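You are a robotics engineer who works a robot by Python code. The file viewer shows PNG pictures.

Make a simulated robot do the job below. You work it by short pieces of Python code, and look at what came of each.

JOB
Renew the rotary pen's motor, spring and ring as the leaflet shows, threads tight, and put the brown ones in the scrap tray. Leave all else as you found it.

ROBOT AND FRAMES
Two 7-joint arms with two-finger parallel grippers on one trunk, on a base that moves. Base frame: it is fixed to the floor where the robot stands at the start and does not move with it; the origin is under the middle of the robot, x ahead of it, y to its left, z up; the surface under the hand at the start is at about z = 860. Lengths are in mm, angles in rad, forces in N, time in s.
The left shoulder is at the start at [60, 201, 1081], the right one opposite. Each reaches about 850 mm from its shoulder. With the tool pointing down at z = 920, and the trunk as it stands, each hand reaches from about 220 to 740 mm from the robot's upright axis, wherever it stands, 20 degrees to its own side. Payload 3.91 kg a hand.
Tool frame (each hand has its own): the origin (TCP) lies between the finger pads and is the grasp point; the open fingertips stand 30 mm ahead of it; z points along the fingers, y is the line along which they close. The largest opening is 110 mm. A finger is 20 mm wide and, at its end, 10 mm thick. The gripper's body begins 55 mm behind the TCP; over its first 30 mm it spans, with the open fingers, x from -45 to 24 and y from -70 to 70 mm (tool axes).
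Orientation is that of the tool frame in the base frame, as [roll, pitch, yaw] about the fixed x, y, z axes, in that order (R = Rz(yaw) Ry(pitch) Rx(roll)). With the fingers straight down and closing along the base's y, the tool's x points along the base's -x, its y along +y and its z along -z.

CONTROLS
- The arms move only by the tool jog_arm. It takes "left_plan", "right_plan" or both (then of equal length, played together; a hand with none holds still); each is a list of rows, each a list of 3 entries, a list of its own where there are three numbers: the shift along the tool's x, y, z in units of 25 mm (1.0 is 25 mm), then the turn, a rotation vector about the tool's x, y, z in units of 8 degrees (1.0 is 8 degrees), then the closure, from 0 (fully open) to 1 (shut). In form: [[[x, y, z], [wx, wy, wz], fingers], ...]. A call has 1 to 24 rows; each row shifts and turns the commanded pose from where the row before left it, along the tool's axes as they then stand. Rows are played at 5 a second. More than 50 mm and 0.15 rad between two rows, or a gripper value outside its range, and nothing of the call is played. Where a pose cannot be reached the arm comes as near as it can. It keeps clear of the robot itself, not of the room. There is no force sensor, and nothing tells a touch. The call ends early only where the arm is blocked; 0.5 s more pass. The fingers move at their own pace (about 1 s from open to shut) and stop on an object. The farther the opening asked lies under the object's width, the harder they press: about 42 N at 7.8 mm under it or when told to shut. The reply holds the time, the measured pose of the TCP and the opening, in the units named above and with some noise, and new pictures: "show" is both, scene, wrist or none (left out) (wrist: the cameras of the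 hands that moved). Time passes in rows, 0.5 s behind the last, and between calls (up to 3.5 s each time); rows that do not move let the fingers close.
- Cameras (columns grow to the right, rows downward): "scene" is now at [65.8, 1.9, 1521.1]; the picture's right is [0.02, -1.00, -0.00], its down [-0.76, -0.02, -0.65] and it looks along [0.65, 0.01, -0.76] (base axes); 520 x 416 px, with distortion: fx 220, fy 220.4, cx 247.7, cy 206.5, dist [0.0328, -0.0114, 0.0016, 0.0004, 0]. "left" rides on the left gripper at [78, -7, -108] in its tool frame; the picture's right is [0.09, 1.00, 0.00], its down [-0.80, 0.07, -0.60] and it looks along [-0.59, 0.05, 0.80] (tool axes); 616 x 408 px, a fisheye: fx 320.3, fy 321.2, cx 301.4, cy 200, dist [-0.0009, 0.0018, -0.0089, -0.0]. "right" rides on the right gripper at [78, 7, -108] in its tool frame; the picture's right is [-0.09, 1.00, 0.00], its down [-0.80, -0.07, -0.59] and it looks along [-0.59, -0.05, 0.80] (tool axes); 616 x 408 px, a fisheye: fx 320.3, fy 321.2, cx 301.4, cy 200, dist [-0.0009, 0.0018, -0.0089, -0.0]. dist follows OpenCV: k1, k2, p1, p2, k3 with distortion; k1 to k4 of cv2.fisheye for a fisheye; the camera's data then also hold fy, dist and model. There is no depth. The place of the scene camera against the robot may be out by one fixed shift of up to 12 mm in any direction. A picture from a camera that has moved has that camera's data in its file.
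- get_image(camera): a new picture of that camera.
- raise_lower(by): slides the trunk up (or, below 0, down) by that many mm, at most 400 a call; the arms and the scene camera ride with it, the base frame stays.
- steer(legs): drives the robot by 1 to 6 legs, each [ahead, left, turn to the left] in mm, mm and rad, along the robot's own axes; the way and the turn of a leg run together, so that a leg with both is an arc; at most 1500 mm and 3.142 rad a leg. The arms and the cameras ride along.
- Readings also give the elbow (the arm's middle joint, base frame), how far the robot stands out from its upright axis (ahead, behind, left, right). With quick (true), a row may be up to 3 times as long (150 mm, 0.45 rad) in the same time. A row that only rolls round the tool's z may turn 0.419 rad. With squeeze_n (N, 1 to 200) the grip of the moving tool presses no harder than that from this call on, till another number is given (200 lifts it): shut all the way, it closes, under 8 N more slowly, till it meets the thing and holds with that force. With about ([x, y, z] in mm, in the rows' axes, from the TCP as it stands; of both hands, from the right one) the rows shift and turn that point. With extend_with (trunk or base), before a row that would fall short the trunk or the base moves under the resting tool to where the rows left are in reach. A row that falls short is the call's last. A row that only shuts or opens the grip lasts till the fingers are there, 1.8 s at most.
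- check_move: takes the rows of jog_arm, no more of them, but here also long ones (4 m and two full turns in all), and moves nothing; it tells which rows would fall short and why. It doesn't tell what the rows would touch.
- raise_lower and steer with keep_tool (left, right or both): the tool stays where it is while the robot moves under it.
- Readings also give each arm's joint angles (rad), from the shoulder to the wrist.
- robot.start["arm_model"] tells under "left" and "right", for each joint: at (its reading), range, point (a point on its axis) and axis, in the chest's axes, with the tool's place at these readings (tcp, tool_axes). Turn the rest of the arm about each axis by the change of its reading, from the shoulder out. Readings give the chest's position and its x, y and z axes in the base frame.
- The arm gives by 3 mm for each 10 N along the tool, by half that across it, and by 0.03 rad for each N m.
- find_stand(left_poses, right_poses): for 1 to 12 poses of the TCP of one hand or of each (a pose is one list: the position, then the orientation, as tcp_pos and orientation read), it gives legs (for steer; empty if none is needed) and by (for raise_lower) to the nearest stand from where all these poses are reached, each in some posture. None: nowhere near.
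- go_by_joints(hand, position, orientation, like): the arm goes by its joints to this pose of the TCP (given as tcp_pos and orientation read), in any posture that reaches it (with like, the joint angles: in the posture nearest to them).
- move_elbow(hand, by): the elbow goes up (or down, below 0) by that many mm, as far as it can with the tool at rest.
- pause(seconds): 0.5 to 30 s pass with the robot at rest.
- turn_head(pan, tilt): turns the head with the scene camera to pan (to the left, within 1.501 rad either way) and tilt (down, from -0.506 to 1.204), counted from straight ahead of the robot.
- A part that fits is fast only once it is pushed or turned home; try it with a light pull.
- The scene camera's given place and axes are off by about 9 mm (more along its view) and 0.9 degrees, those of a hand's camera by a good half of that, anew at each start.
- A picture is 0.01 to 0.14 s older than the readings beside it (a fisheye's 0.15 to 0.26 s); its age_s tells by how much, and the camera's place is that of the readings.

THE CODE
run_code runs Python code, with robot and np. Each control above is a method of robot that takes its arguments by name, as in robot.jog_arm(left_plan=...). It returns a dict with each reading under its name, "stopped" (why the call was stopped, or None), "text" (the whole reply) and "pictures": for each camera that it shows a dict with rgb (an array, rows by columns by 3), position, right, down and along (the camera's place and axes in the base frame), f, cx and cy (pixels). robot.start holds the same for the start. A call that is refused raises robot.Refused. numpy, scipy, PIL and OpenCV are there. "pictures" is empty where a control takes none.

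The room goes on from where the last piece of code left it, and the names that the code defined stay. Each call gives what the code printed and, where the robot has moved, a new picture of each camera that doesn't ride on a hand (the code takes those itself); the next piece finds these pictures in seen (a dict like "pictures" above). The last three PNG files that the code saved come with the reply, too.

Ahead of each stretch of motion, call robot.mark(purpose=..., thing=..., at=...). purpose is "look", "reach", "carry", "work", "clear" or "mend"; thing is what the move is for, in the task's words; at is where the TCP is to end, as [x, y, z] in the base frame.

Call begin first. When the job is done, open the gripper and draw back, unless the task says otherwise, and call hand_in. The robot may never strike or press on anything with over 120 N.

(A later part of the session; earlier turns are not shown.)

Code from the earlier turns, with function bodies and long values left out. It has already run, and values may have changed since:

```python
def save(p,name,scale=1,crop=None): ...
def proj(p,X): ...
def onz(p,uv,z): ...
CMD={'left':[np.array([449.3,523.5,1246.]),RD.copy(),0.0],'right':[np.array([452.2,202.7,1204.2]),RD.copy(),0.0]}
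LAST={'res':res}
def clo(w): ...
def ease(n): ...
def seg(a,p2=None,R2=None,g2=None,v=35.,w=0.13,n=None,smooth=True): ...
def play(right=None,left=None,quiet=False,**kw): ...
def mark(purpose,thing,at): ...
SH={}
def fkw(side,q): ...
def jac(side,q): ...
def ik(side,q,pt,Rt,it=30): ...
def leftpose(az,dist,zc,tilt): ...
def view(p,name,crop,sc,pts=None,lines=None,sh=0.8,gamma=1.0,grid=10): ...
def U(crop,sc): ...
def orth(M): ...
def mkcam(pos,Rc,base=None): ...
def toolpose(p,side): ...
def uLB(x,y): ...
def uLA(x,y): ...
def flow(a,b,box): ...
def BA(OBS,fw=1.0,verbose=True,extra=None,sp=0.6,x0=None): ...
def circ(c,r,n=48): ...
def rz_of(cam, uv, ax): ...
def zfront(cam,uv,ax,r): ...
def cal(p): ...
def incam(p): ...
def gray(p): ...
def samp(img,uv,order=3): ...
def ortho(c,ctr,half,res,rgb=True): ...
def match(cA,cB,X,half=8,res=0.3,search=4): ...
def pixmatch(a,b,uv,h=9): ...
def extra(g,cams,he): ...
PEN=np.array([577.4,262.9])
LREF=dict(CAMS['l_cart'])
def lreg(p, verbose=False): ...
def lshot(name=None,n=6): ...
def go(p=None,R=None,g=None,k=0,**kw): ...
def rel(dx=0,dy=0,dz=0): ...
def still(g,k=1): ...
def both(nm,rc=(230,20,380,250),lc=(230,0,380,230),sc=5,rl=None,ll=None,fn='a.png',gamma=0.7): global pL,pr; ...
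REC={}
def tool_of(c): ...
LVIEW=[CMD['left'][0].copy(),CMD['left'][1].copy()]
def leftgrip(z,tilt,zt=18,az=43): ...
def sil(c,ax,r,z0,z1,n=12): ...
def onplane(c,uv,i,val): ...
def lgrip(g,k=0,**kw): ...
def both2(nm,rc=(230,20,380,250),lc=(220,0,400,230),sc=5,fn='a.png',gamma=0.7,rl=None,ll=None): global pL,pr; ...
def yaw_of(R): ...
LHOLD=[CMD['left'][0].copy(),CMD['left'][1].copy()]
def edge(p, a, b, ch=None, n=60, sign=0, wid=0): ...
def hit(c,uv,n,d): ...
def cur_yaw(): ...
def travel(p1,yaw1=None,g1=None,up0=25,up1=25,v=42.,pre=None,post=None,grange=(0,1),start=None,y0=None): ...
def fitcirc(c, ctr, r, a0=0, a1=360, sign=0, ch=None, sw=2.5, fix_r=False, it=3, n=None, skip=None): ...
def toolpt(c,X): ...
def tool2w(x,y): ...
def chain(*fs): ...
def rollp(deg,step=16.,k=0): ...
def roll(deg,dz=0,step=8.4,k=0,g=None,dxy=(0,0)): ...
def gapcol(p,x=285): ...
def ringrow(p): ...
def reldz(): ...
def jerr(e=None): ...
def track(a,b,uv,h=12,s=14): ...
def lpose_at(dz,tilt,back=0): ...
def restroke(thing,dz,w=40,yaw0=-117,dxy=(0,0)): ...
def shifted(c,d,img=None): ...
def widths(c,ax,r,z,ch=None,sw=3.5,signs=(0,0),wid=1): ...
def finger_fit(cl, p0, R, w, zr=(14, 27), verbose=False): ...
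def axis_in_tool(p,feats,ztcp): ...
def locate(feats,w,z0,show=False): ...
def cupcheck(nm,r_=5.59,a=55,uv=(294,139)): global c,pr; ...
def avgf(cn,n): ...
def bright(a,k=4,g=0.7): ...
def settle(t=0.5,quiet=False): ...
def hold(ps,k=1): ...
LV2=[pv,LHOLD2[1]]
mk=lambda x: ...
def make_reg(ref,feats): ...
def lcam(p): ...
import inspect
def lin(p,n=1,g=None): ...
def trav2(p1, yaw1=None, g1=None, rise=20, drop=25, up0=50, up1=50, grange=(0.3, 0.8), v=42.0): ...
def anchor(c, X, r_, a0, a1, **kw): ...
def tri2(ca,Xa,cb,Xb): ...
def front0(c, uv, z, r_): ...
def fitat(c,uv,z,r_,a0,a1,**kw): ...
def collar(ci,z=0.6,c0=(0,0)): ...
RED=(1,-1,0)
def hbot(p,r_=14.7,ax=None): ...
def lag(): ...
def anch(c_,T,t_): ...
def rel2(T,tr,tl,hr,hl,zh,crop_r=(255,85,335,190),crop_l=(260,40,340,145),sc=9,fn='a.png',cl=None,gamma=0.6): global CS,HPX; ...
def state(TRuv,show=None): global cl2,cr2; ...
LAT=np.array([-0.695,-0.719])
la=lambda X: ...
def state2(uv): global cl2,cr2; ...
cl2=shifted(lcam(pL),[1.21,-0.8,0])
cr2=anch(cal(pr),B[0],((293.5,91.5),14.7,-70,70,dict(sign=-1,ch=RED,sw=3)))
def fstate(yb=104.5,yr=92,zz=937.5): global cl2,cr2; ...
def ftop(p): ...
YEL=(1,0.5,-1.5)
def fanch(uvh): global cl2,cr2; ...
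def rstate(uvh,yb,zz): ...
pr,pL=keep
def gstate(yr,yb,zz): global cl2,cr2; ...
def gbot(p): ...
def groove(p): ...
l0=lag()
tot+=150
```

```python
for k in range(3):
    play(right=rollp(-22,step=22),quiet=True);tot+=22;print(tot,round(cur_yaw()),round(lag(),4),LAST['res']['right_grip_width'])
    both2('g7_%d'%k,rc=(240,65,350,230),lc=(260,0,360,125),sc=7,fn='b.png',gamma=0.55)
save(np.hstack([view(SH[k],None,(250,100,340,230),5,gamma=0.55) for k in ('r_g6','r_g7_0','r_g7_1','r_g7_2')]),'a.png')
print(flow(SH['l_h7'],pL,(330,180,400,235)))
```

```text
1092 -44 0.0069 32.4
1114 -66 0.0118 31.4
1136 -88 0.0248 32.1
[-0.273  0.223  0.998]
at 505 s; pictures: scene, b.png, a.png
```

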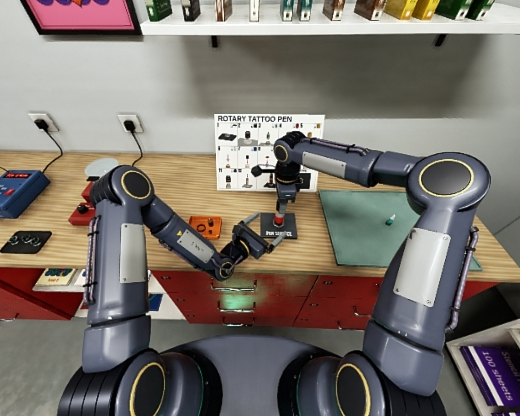

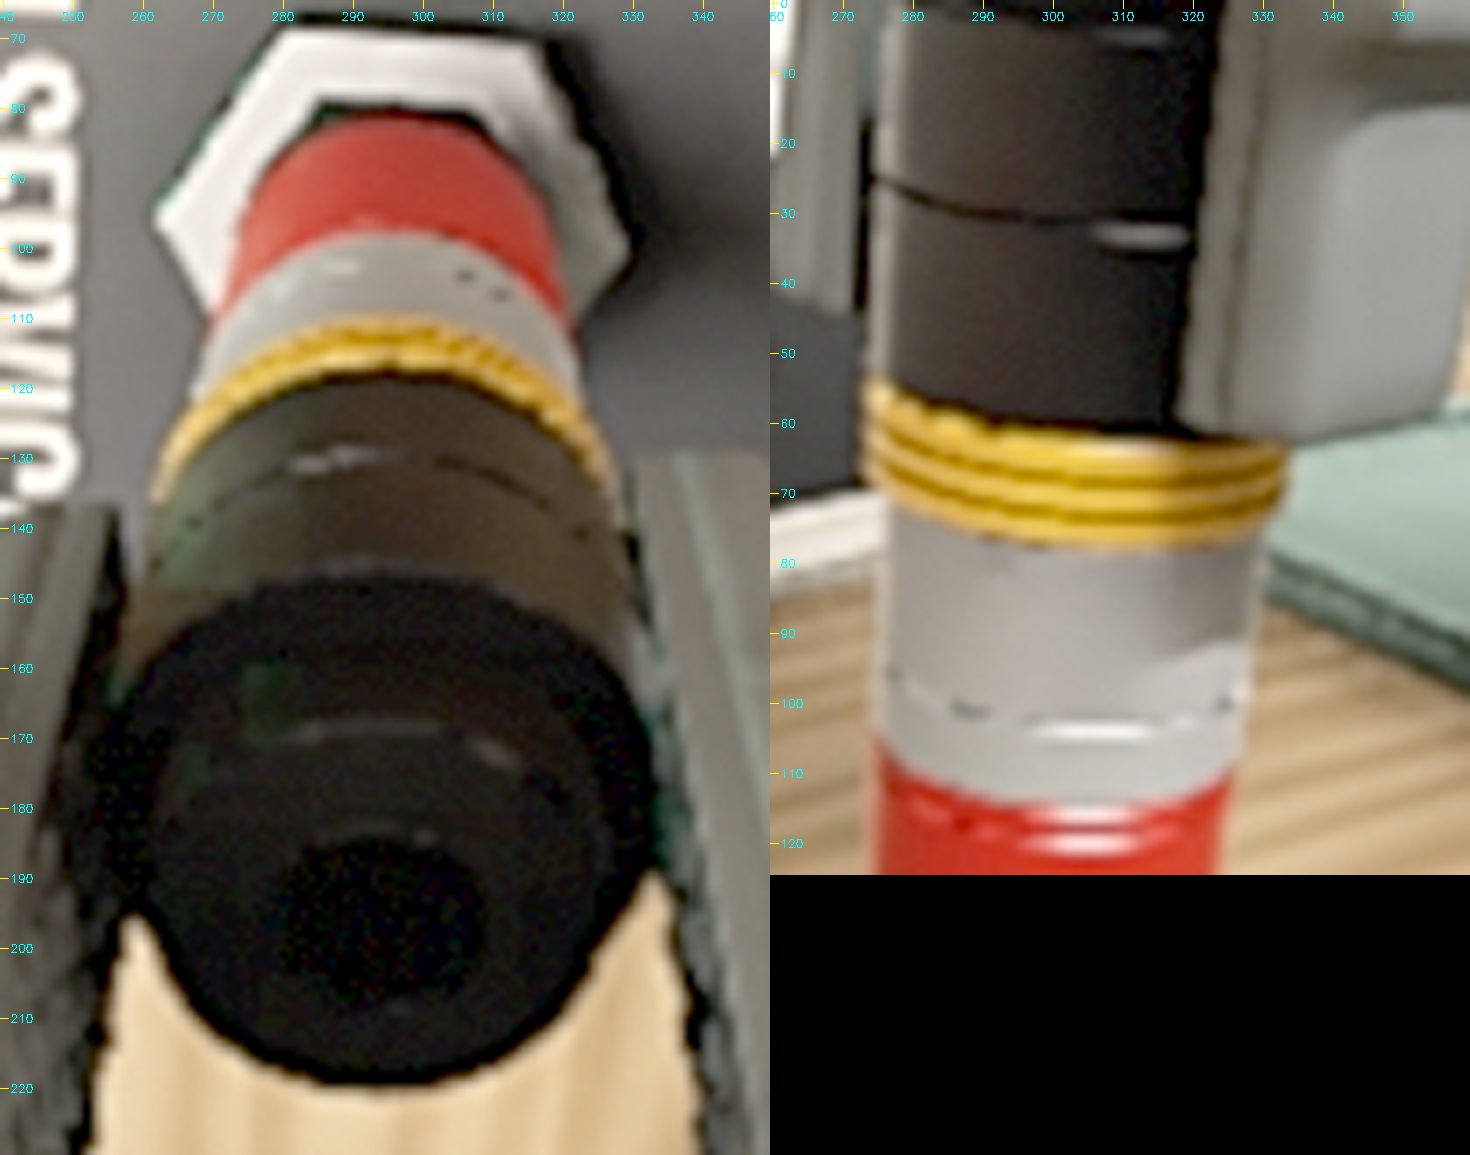

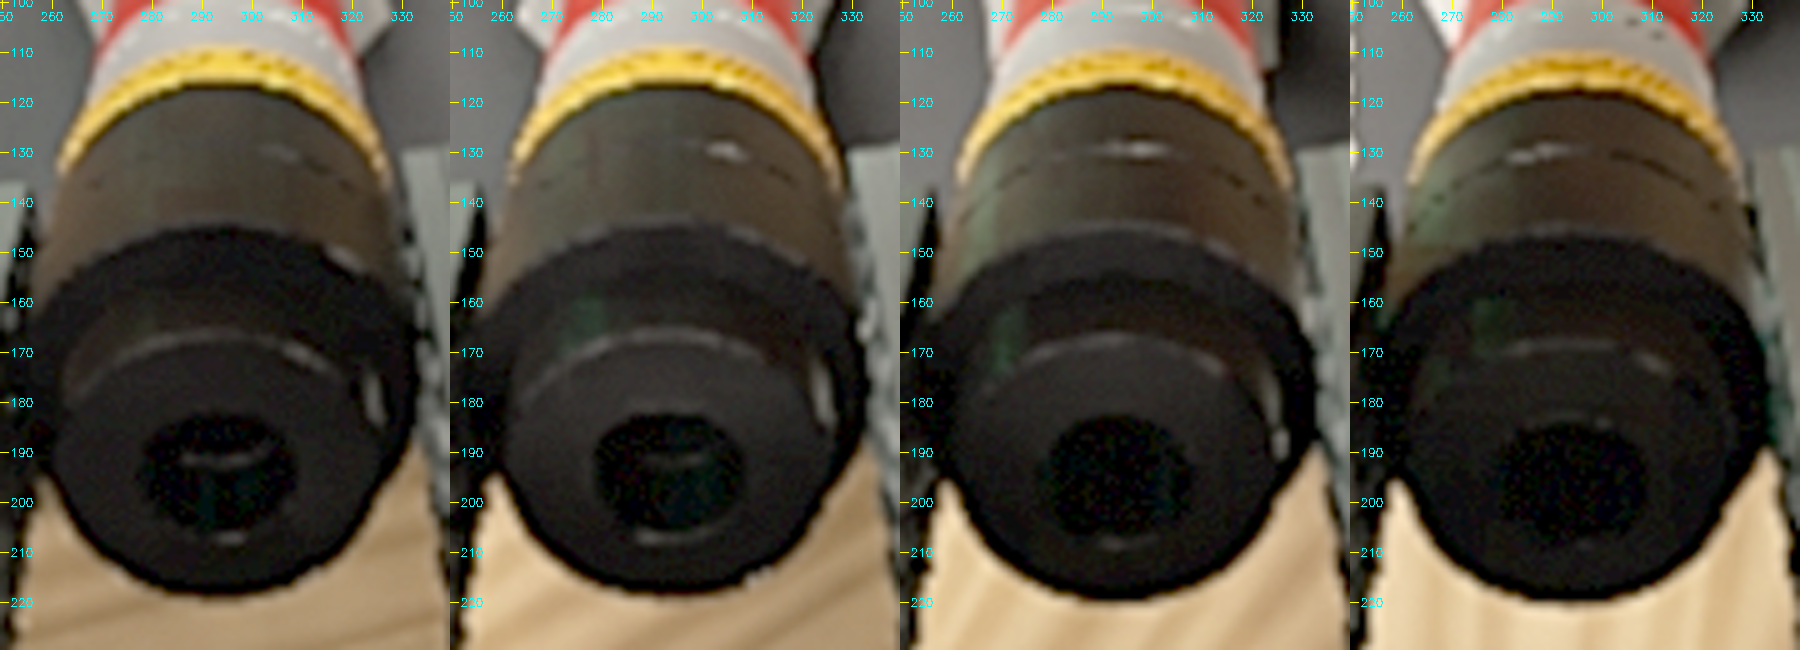

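```python
play(right=rollp(-22,step=22),quiet=True);tot+=22;print(tot,round(cur_yaw()),round(lag(),4),LAST['res']['right_grip_width'])
both2('g8',rc=(240,65,350,230),lc=(260,0,360,125),sc=7,fn='b.png',gamma=0.55)
print(LVIEW,LV2,LHOLD)
print([k for k in SH if 'cart' in k or 'hold' in k][:40]);print(REC['cart'])
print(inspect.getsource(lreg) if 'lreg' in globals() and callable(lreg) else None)
print(LREF['position'])
```

```text
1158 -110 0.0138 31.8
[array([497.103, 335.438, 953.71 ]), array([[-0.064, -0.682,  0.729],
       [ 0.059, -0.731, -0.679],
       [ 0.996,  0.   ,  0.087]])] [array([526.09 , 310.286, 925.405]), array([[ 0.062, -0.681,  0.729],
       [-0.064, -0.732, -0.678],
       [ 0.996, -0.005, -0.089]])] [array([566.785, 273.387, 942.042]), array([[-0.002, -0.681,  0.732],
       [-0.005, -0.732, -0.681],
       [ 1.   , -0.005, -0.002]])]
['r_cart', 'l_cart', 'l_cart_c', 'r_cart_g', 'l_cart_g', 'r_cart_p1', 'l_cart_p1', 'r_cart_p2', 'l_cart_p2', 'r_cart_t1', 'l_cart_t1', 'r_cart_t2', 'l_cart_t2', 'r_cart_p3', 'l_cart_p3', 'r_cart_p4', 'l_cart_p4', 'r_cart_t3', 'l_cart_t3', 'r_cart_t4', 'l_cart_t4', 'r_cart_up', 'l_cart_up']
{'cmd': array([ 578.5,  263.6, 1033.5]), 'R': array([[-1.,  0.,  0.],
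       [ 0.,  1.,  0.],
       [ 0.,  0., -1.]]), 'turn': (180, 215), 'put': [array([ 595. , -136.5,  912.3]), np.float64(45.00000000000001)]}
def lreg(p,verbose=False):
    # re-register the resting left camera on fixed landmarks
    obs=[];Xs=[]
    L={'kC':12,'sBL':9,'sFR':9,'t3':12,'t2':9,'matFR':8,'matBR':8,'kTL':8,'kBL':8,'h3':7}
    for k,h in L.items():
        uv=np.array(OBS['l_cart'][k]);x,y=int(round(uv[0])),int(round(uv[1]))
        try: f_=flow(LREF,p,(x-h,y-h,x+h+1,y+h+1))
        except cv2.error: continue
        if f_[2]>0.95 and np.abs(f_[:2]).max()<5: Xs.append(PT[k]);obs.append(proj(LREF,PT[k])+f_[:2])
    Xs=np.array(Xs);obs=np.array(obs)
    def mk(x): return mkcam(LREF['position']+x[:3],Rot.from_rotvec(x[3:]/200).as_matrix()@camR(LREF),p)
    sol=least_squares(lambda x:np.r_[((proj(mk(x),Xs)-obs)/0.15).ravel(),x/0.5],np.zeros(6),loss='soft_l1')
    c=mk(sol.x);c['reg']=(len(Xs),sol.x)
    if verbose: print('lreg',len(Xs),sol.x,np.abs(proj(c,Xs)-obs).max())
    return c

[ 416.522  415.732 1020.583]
at 506 s; pictures: scene, b.png
```

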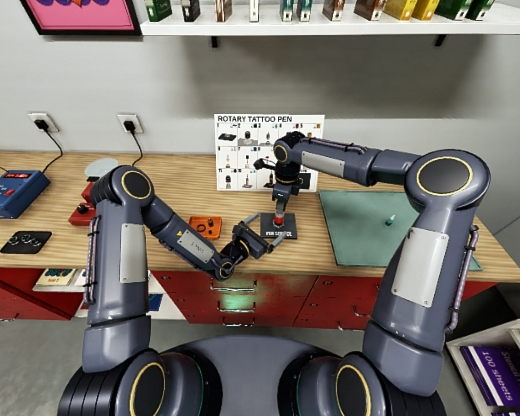

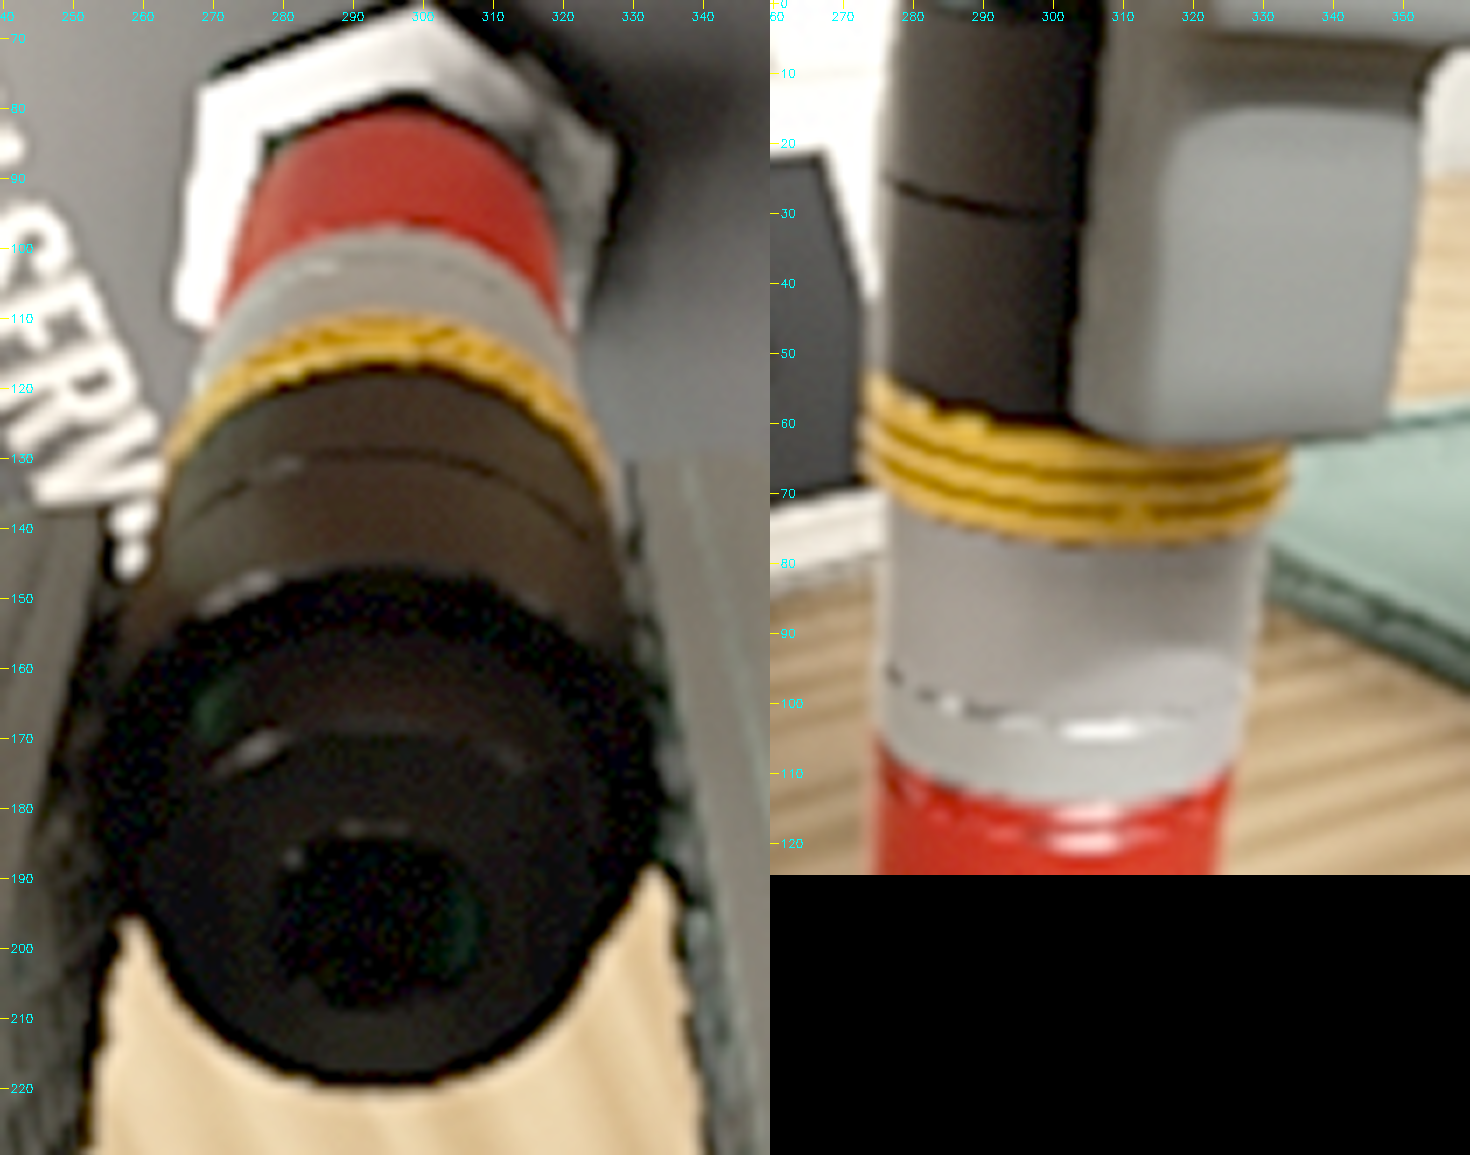

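```python
REC['grip']['tight']=tot
mark('clear','grip',rel(dz=42))
play(right=still(clo(48)),quiet=True)
mark('reach','cartridge',[594,-137.5,913.2])
pth=chain(lambda:trav2([594,-137.5,913.2],15,g1=clo(30),rise=42,drop=36,up0=15,up1=70))
lp=seg(CMD['left'],LVIEW[0],LVIEW[1],n=8)
print(np.round([[*q[0],yaw_of(q[1])] for q in pth],0))
play(right=pth,left=lp)
settle()
both2('k1',rc=(245,110,345,220),lc=(240,0,380,230),sc=6,fn='a.png',gamma=0.7)
for k in SH:
    if k.startswith('r_') and ('put' in k or 'h1' in k) and SH[k]['log']<25: print(k,SH[k]['meas'][0],SH[k]['w'])
```

```text
[[ 578.  262. 1006. -110.]
 [ 578.  262. 1026. -110.]
 [ 579.  244. 1041. -102.]
 [ 580.  214. 1041.  -93.]
 [ 581.  184. 1039.  -85.]
 [ 583.  153. 1036.  -77.]
 [ 584.  123. 1033.  -68.]
 [ 585.   93. 1030.  -60.]
 [ 586.   63. 1025.  -52.]
 [ 587.   33. 1020.  -43.]
 [ 588.    3. 1015.  -35.]
 [ 590.  -27. 1008.  -27.]
 [ 591.  -56. 1001.  -18.]
 [ 592.  -85.  991.  -10.]
 [ 593. -113.  978.   -2.]
 [ 594. -135.  958.    7.]
 [ 594. -138.  936.   15.]
 [ 594. -138.  921.   15.]
 [ 594. -138.  913.   15.]]
right t 511.0 cmd [ 594.  -137.5  913.2] err [ 0.2 -1.2 -1.2] rot [-0.004  0.003  0.006] w 30.0 q [0.855, 1.021, 0.909, 0.949, -1.101, 1.405, -0.365] chz 1080.6
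left t 511.0 cmd [497.1 335.4 953.7] err [-2.1  1.1  0.2] rot [-0.001  0.002  0.003] w 109.6 q [0.136, 1.161, 0.257, 2.192, 2.442, 1.408, -0.565] chz 1080.6
right t 511.5 cmd [ 594.  -137.5  913.2] err [ 0.2 -1.2 -1.2] rot [-0.004  0.003  0.006] w 30.0 q [0.855, 1.021, 0.909, 0.949, -1.101, 1.405, -0.365] chz 1080.6
r_h1a [ 590.69  -135.834  950.4  ] 11.9
r_h1b [ 593.07  -136.599  928.5  ] 11.9
r_h1c [ 593.611 -136.941  913.6  ] 11.9
r_h1d [ 595.065 -136.863  953.9  ] 26.0
at 512 s; pictures: scene, a.png
```

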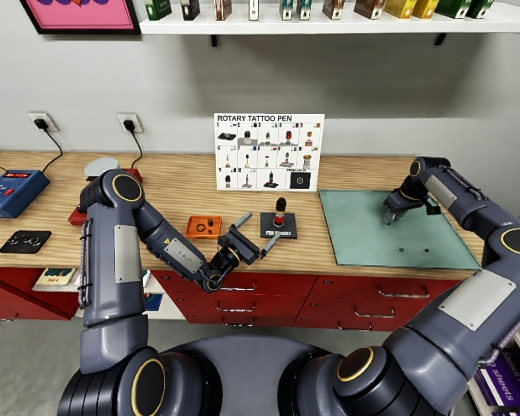

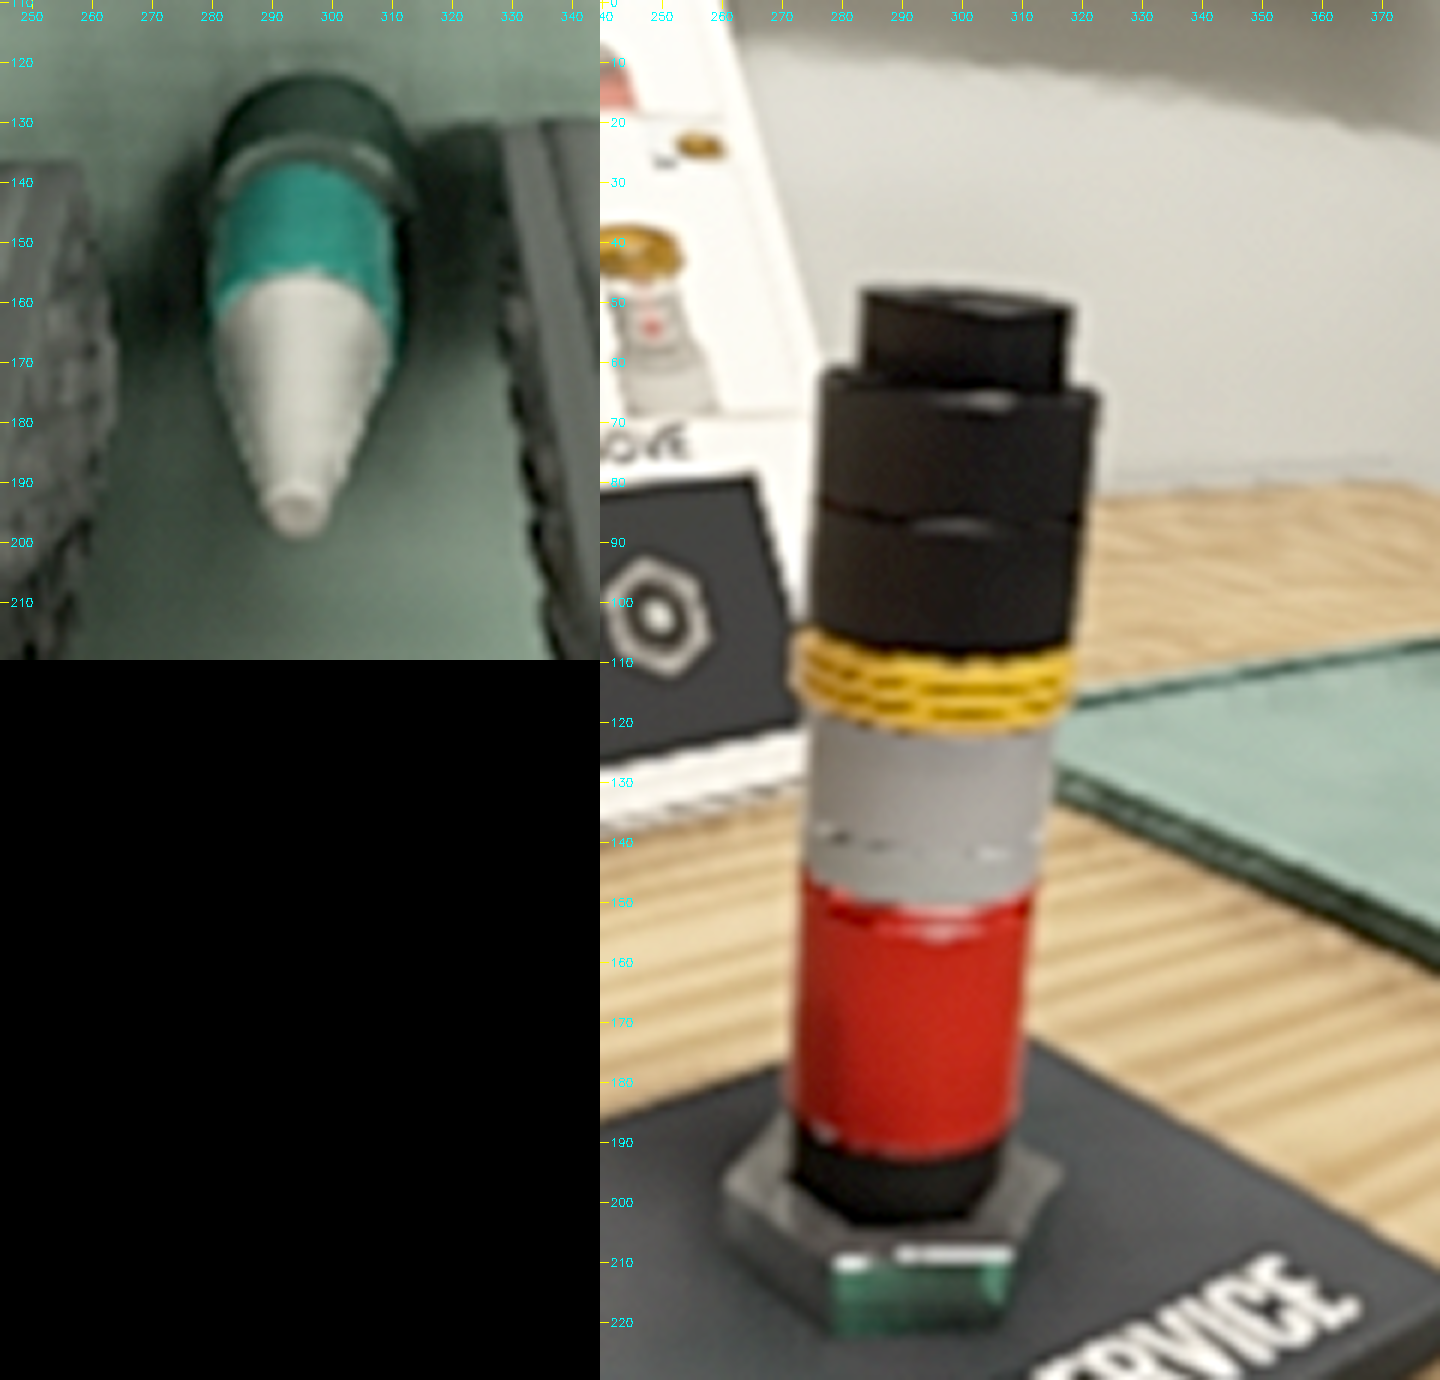

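```python
save(np.hstack([view(SH[k],None,(265,110,325,210),7,gamma=0.7) for k in ('r_cart_g','r_h1c','r_k1')]),'a.png')
print(cal(pr)['tool'][0],cal(SH['r_h1c'])['tool'][0])
ci=incam(pr);print(onz(ci,(294.3,195.3),-5.5))
cl=lreg(pL,True);c0=lreg(SH['l_cart'],True)
def heights(c):
    o={}
    for nm,z,r_,ch,sg in (('cap/hous',898.3,14.85,RED,1),('hous/frame',932.2,15,RED,-1),('ring bot',954,16.2,None,0),('shoulder',991.6,16,None,0),('nose',1001.3,12,None,-1)):
        if nm in('shoulder','nose'):
            q=proj(c,circ([*PEN,z],r_));u=q[q[:,0].argmax()]+[-2.5,0] if nm=='shoulder' else q[q[:,0].argmin()]+[5,0]
            e=edge(c,u+[0.4,-4],u+[-0.4,4],sign=-1);o[nm]=round(rz_of(c,e,PEN)[1],2)
        else:
            q=proj(c,circ([*PEN,z],r_));u=q[q[:,1].argmax()]+[-8,-0.5];e=edge(c,u+[-0.3,3],u+[0.3,-3],ch=ch,sign=sg,wid=2);o[nm]=round(zfront(c,e,PEN,r_),2)
    return o
print(heights(cl));print(heights(c0))
save(np.hstack([view(p,None,(255,0,345,230),6,gamma=0.7) for p in (SH['l_cart'],pL)]),'b.png')
```

```text
[ 593.921 -138.063  912.285] [ 593.844 -136.68   913.545]
[ 0.351  0.363 -5.5  ]
lreg 8 [-0.948  0.279 -0.988  0.637  0.176  0.771] 0.2627442690661894
lreg 10 [ 0.045  0.058  0.022  0.024  0.007 -0.06 ] 0.28060927776959943
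{'cap/hous': 899.05, 'hous/frame': 932.05, 'ring bot': 954.24, 'shoulder': 992.55, 'nose': 1001.98}
{'cap/hous': 898.96, 'hous/frame': 931.87, 'ring bot': 953.87, 'shoulder': 992.54, 'nose': 1003.31}
at 512 s; pictures: a.png, b.png
```

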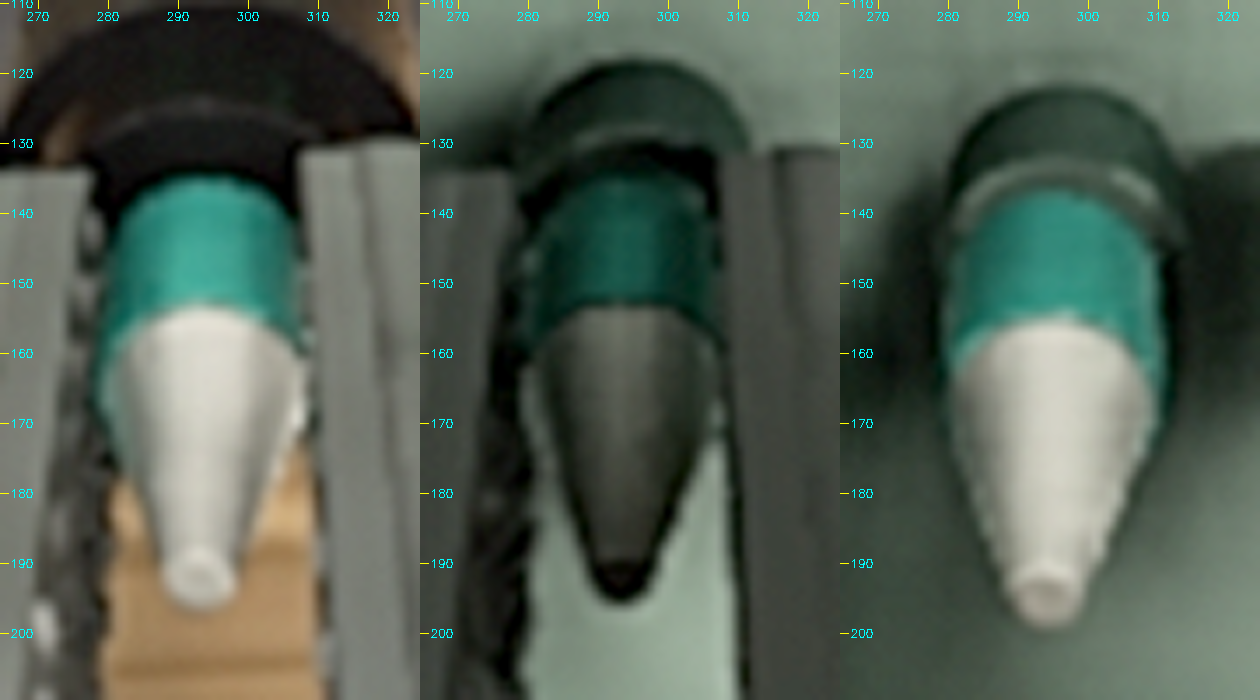

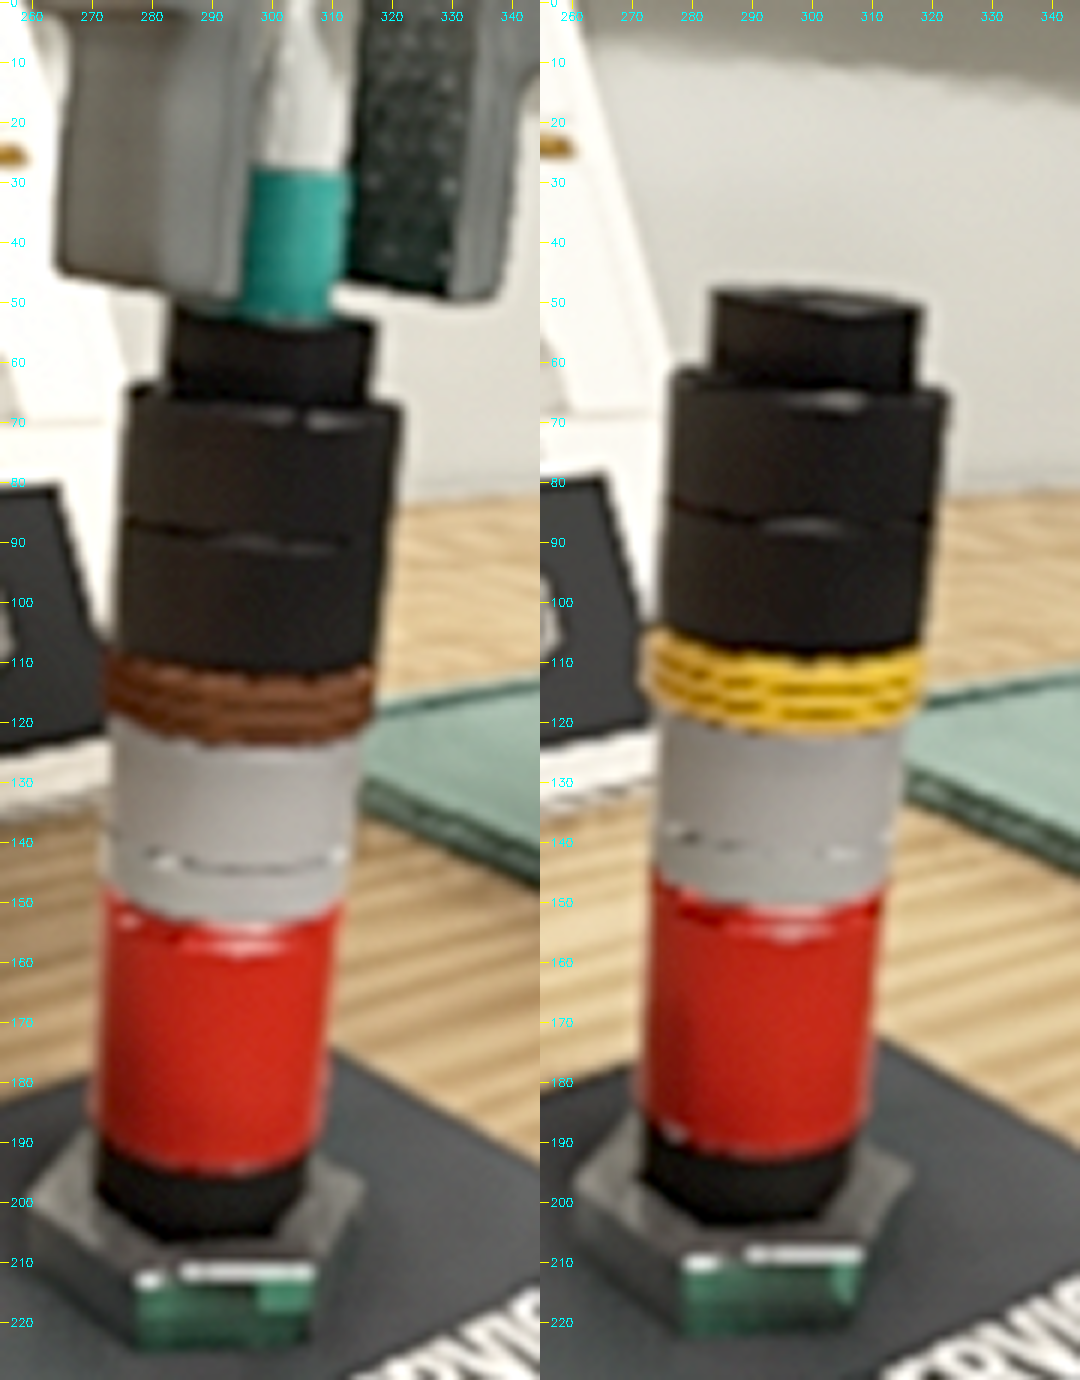

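```python
dd=tool2w(-0.3,0.6)
play(right=chain(lambda:seg(CMD['right'],rel(dd[0],dd[1],1.5),None,clo(20),n=1),lambda:still(1.0)),squeeze_n=40)
mark('carry','cartridge',[579,262,1053])
pth=chain(lambda:trav2([579,262,1053],143,rise=22,drop=6,up0=100,up1=20))
print(np.round([[*q[0],yaw_of(q[1])] for q in pth],0))
play(right=pth)
settle()
both2('k2',rc=(250,75,340,205),lc=(260,0,345,110),sc=8,fn='a.png',gamma=0.55)
```

```text
right t 512.2 cmd [ 594.1 -136.8  914.7] err [-0.5  0.1 -0.9] rot [-0.002  0.004  0.006] w 11.6 q [0.853, 1.019, 0.911, 0.951, -1.098, 1.408, -0.365] chz 1080.6
[[ 594. -137.  925.   15.]
 [ 594. -135.  947.   23.]
 [ 593. -118.  973.   31.]
 [ 592.  -91.  992.   39.]
 [ 591.  -63. 1006.   47.]
 [ 590.  -32. 1018.   55.]
 [ 589.   -2. 1027.   63.]
 [ 588.   30. 1035.   71.]
 [ 587.   61. 1043.   79.]
 [ 585.   93. 1049.   87.]
 [ 584.  125. 1054.   95.]
 [ 583.  157. 1058.  103.]
 [ 582.  189. 1062.  111.]
 [ 581.  221. 1064.  119.]
 [ 580.  245. 1064.  127.]
 [ 579.  261. 1061.  135.]
 [ 579.  262. 1053.  143.]]
right t 516.0 cmd [ 579.  262. 1053.] err [-2.7  0.1 -0.4] rot [0.006 0.007 0.001] w 11.6 q [0.271, 1.019, 1.206, 1.281, -1.157, 1.693, -1.632] chz 1080.9
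right t 516.5 cmd [ 579.  262. 1053.] err [-2.6 -0.1 -0.2] rot [ 0.006  0.007 -0.001] w 11.6 q [0.271, 1.019, 1.206, 1.281, -1.155, 1.693, -1.63] chz 1080.9
at 517 s; pictures: scene, a.png
```

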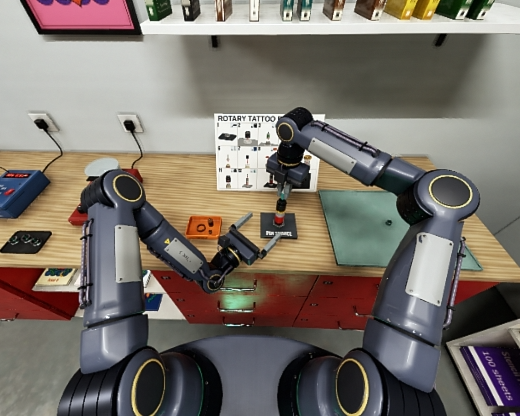

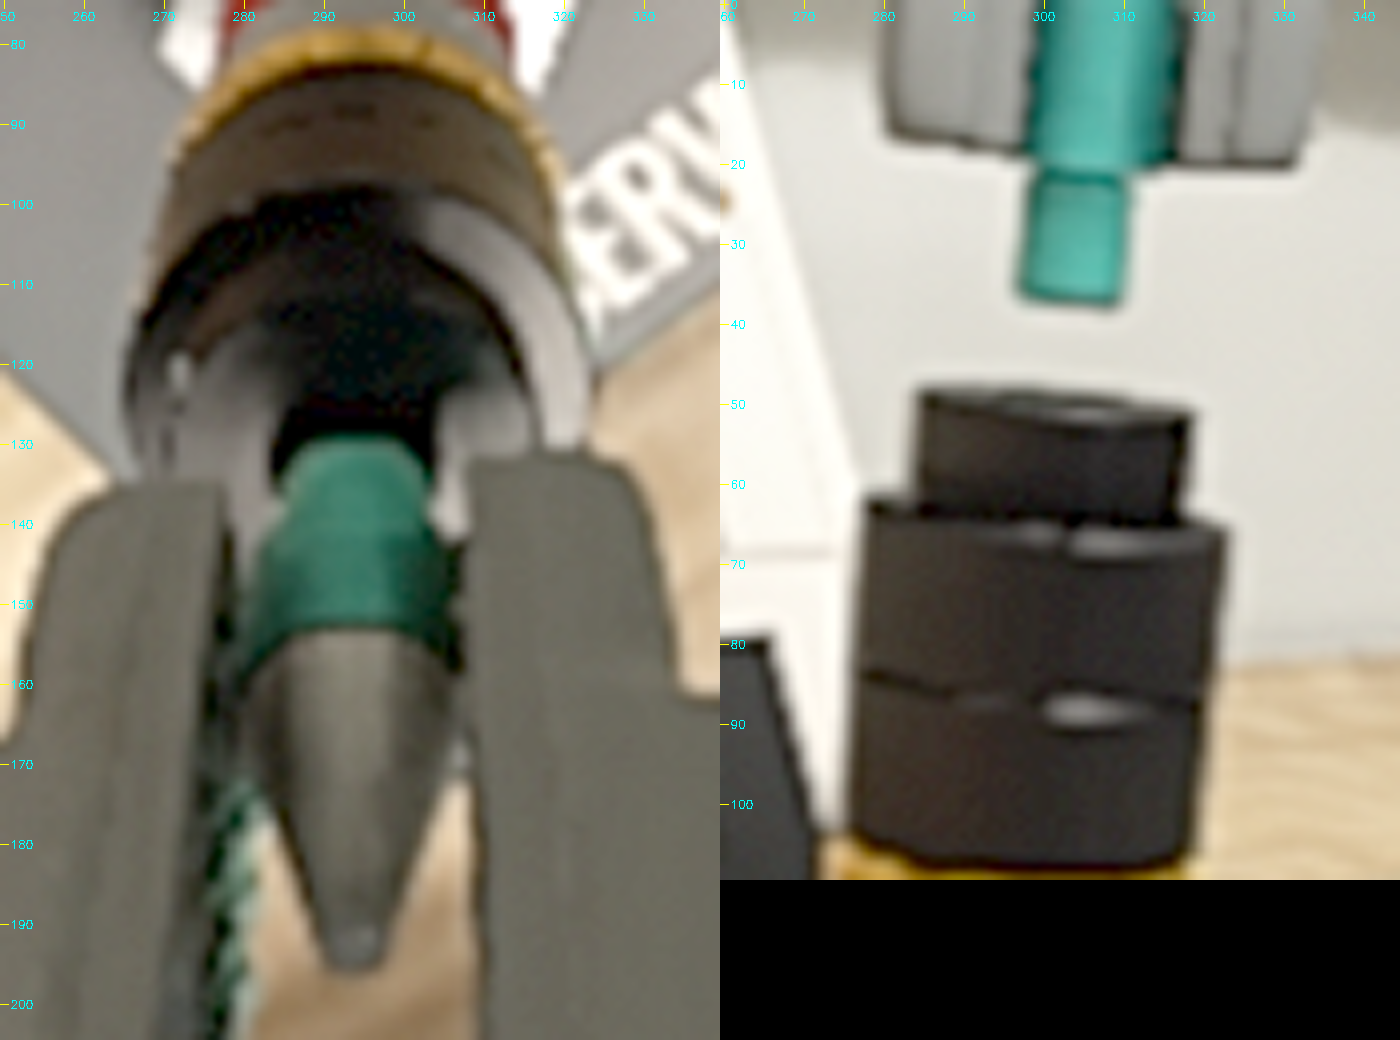

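```python
TEAL=(-1,0.5,0.5)
def kstate(yr,ys,show=True):
    global cl2,cr2
    cl=lreg(pL);wn=[widths(cl,PEN,12,z,sw=3.5) for z in (996,998)];off=np.mean([x[1] for x in wn]);cl2=shifted(cl,np.r_[-off*LAT,0])
    e=edge(cl2,(303.3,ys-4),(302.7,ys+4),ch=TEAL,sign=-1,wid=2);zb=zfront(cl2,e,PEN,4.5)
    ws=[widths(cl2,PEN,4.5,zb+z,sw=4,ch=TEAL) for z in (3,6,9)]
    cr=cal(pr);G=np.array([*PEN,962.4]);f=fitat(cr,(294,yr),962.4,16,-70,70,sign=1,ch=YEL,sw=3.5);cr2=shifted(cr,G-f[0])
    hole=fitcirc(cr2,[*PEN,1001.3],5.7,55,305,sign=1,skip=[(110,250)])
    sh=fitcirc(cr2,[*PEN,991.6],16,55,305,sign=0,skip=[(100,260)],fix_r=True)
    st=fitat(cr2,(294,128.7),zb,4.5,-70,70,sign=-1,ch=TEAL)
    body=fitat(cr2,(293.5,152.5),zb+28.5,6.5,-70,70,sign=1,ch=TEAL)
    tip=onz(cr2,(293.4,192.3),zb+48.5)
    print('nose',wn,'stem bottom',round(zb,2),'ztool',round(cr['tool'][0][2]-zb,1),'L stem',ws)
    print('R: hole',la(hole[0]),round(hole[1],2),'shoulder',la(sh[0]),'stem',la(st[0]),'body',la(body[0]),'tip',la(tip))
    view(pr,'b.png',(255,70,335,205),9,gamma=0.55,lines=[proj(cr2,circ(x[0],x[1])) for x in (hole,sh,st,body)]+[proj(cr2,circ(G,16))])
kstate(81.8,37.5)
```

```text
nose [(24.13, -0.11), (24.03, -0.09)] stem bottom 1010.72 ztool 42.2 L stem [(8.28, 0.51), (8.16, 0.51), (8.16, 0.54)]
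R: hole (np.float64(0.13), np.float64(-0.36)) 5.78 shoulder (np.float64(-0.07), np.float64(0.2)) stem (np.float64(0.54), np.float64(0.92)) body (np.float64(0.68), np.float64(1.5)) tip (np.float64(0.77), np.float64(2.29))
at 517 s; pictures: b.png
```

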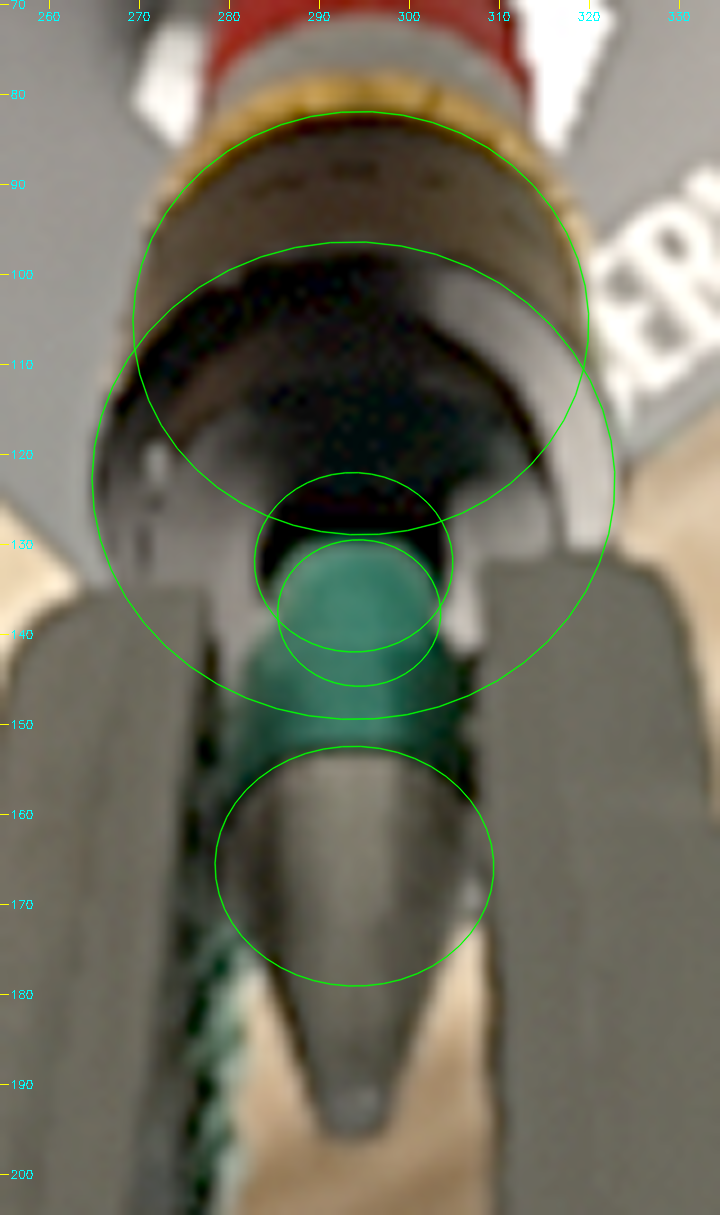

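```python
mark('carry','cartridge',rel(-0.5,1.2,-21))
play(right=chain(lambda:lin(rel(-0.5,1.2,-4)),lambda:seg(CMD['right'],rel(0,0,-9),n=4)))
settle()
both2('k3',rc=(250,75,340,205),lc=(260,0,345,110),sc=8,fn='a.png',gamma=0.55)
cl=lreg(pL);wn=[widths(cl,PEN,12,z,sw=3.5) for z in (996,998)];ws=[widths(cl,PEN,4.2,z,sw=4,ch=TEAL) for z in (1004,1007)];print(wn,ws)
cr=cal(pr);G=np.array([*PEN,962.4]);f=fitat(cr,(294.5,89),962.4,16,-70,70,sign=1,ch=YEL,sw=4);cr2=shifted(cr,G-f[0])
e=edge(cl,(303,15),(302.5,26),ch=TEAL,sign=1,wid=2);zt=zfront(cl,e,PEN,6.5);print('body top',e,zt)
body=fitat(cr2,(293.5,152.5),zt,6.5,-70,70,sign=1,ch=TEAL);print(la(body[0]))
```

```text
right t 517.8 cmd [ 578.5  263.2 1040. ] err [-1.   1.   0.7] rot [ 0.006  0.007 -0.001] w 11.6 q [0.276, 1.033, 1.194, 1.299, -1.166, 1.669, -1.621] chz 1080.9
right t 518.3 cmd [ 578.5  263.2 1040. ] err [-1.   0.9  0.7] rot [ 0.006  0.007 -0.001] w 11.6 q [0.276, 1.033, 1.194, 1.299, -1.164, 1.669, -1.621] chz 1080.9
[(23.96, -0.57), (23.92, -0.65)] [(7.84, -1.13), (7.85, -1.19)]
body top [302.96  15.87] 1024.839194930125
(np.float64(-0.42), np.float64(-0.15))
at 518 s; pictures: scene, a.png
```

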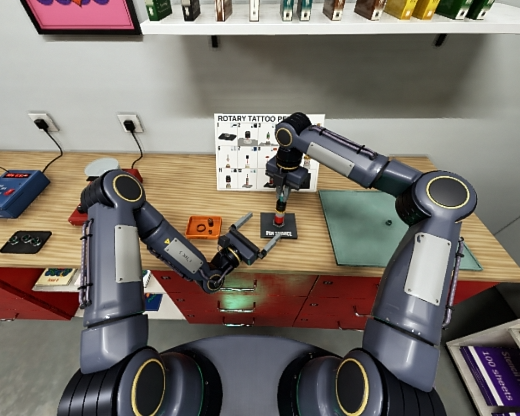

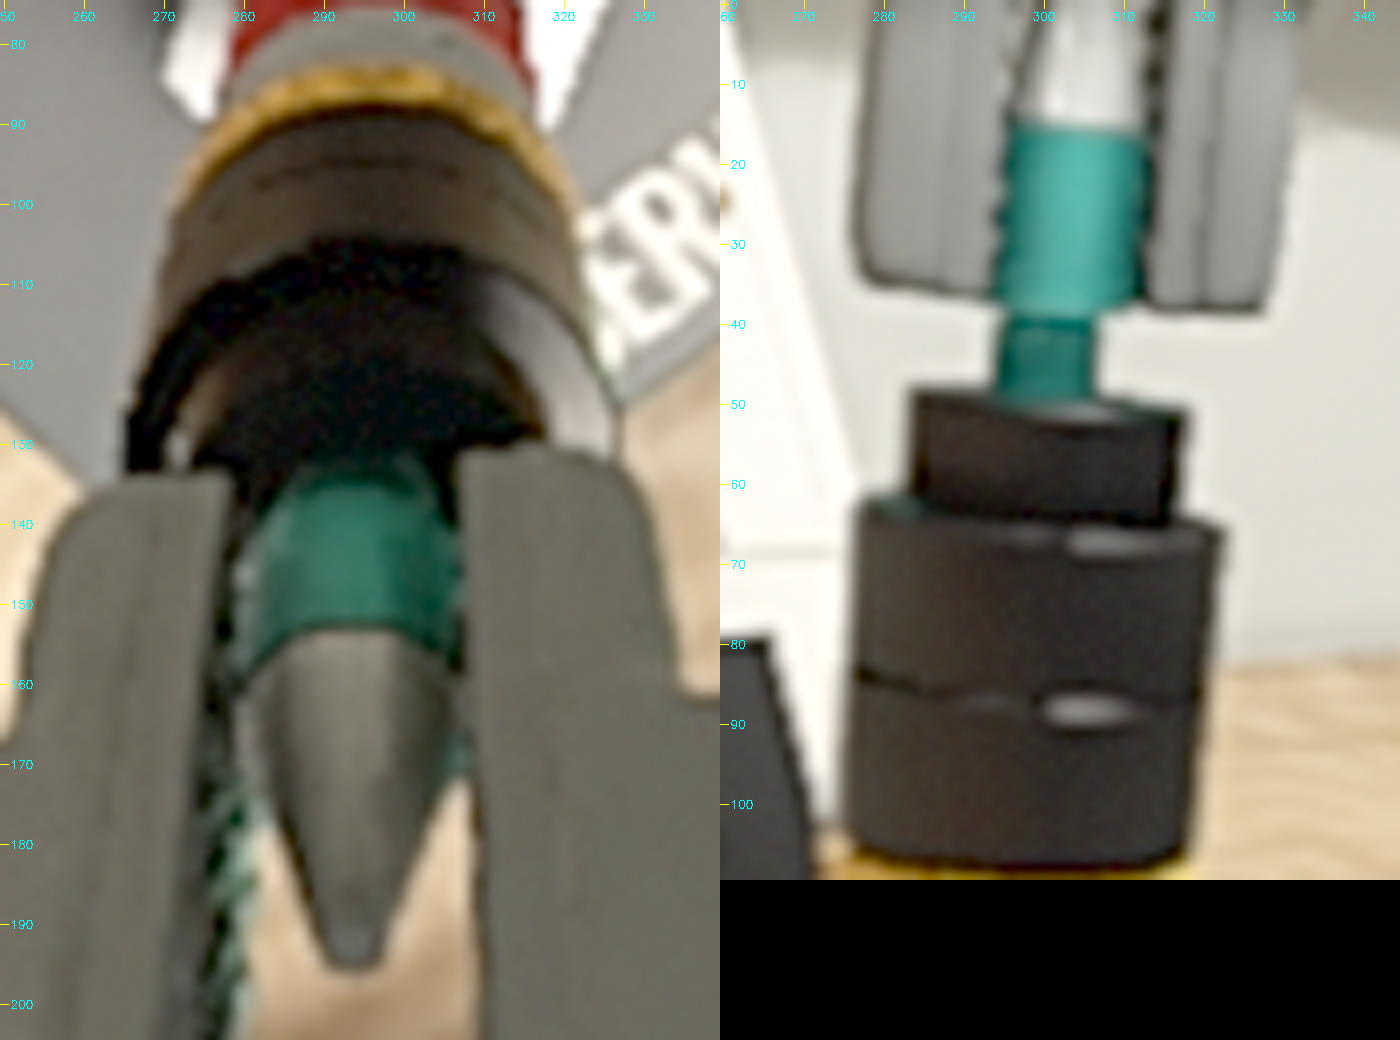

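```python
def ktop(p,y0=20,y1=36):
    c=lreg(p);e=edge(c,(304.5,y0),(303.5,y1),ch=(-1,0,0),sign=1,wid=1.5);return round(zfront(c,e,PEN,6.5),2)
print('orig',ktop(SH['l_cart']),ktop(SH['l_cart_c']),'now',ktop(pL,8,24))
for k in ('l_cart_t2','l_cart_t3','l_cart_t4'):
    try: print(k,ktop(SH[k]))
    except Exception as e: print(k,e)
play(right=chain(lambda:lin(rel(-0.6,-0.6,-1)),lambda:seg(CMD['right'],rel(0,0,-7.4),n=4)))
settle()
both2('k4',rc=(250,75,340,205),lc=(260,0,345,110),sc=8,fn='a.png',gamma=0.55);print(ktop(pL))
```

```text
orig 1018.35 1018.35 now 1025.42
l_cart_t2 cannot reshape array of size 0 into shape (2,)
l_cart_t3 cannot reshape array of size 0 into shape (2,)
l_cart_t4 cannot reshape array of size 0 into shape (2,)
right t 519.5 cmd [ 577.9  262.6 1031.6] err [-1.9  0.2  2.9] rot [ 0.005  0.004 -0.001] w 11.6 q [0.286, 1.044, 1.201, 1.309, -1.18, 1.665, -1.616] chz 1080.2
right t 520.0 cmd [ 577.9  262.6 1031.6] err [-2.   0.2  2.9] rot [ 0.005  0.004 -0.001] w 11.6 q [0.286, 1.045, 1.201, 1.309, -1.18, 1.663, -1.616] chz 1080.2
1019.1
at 520 s; pictures: scene, a.png
```

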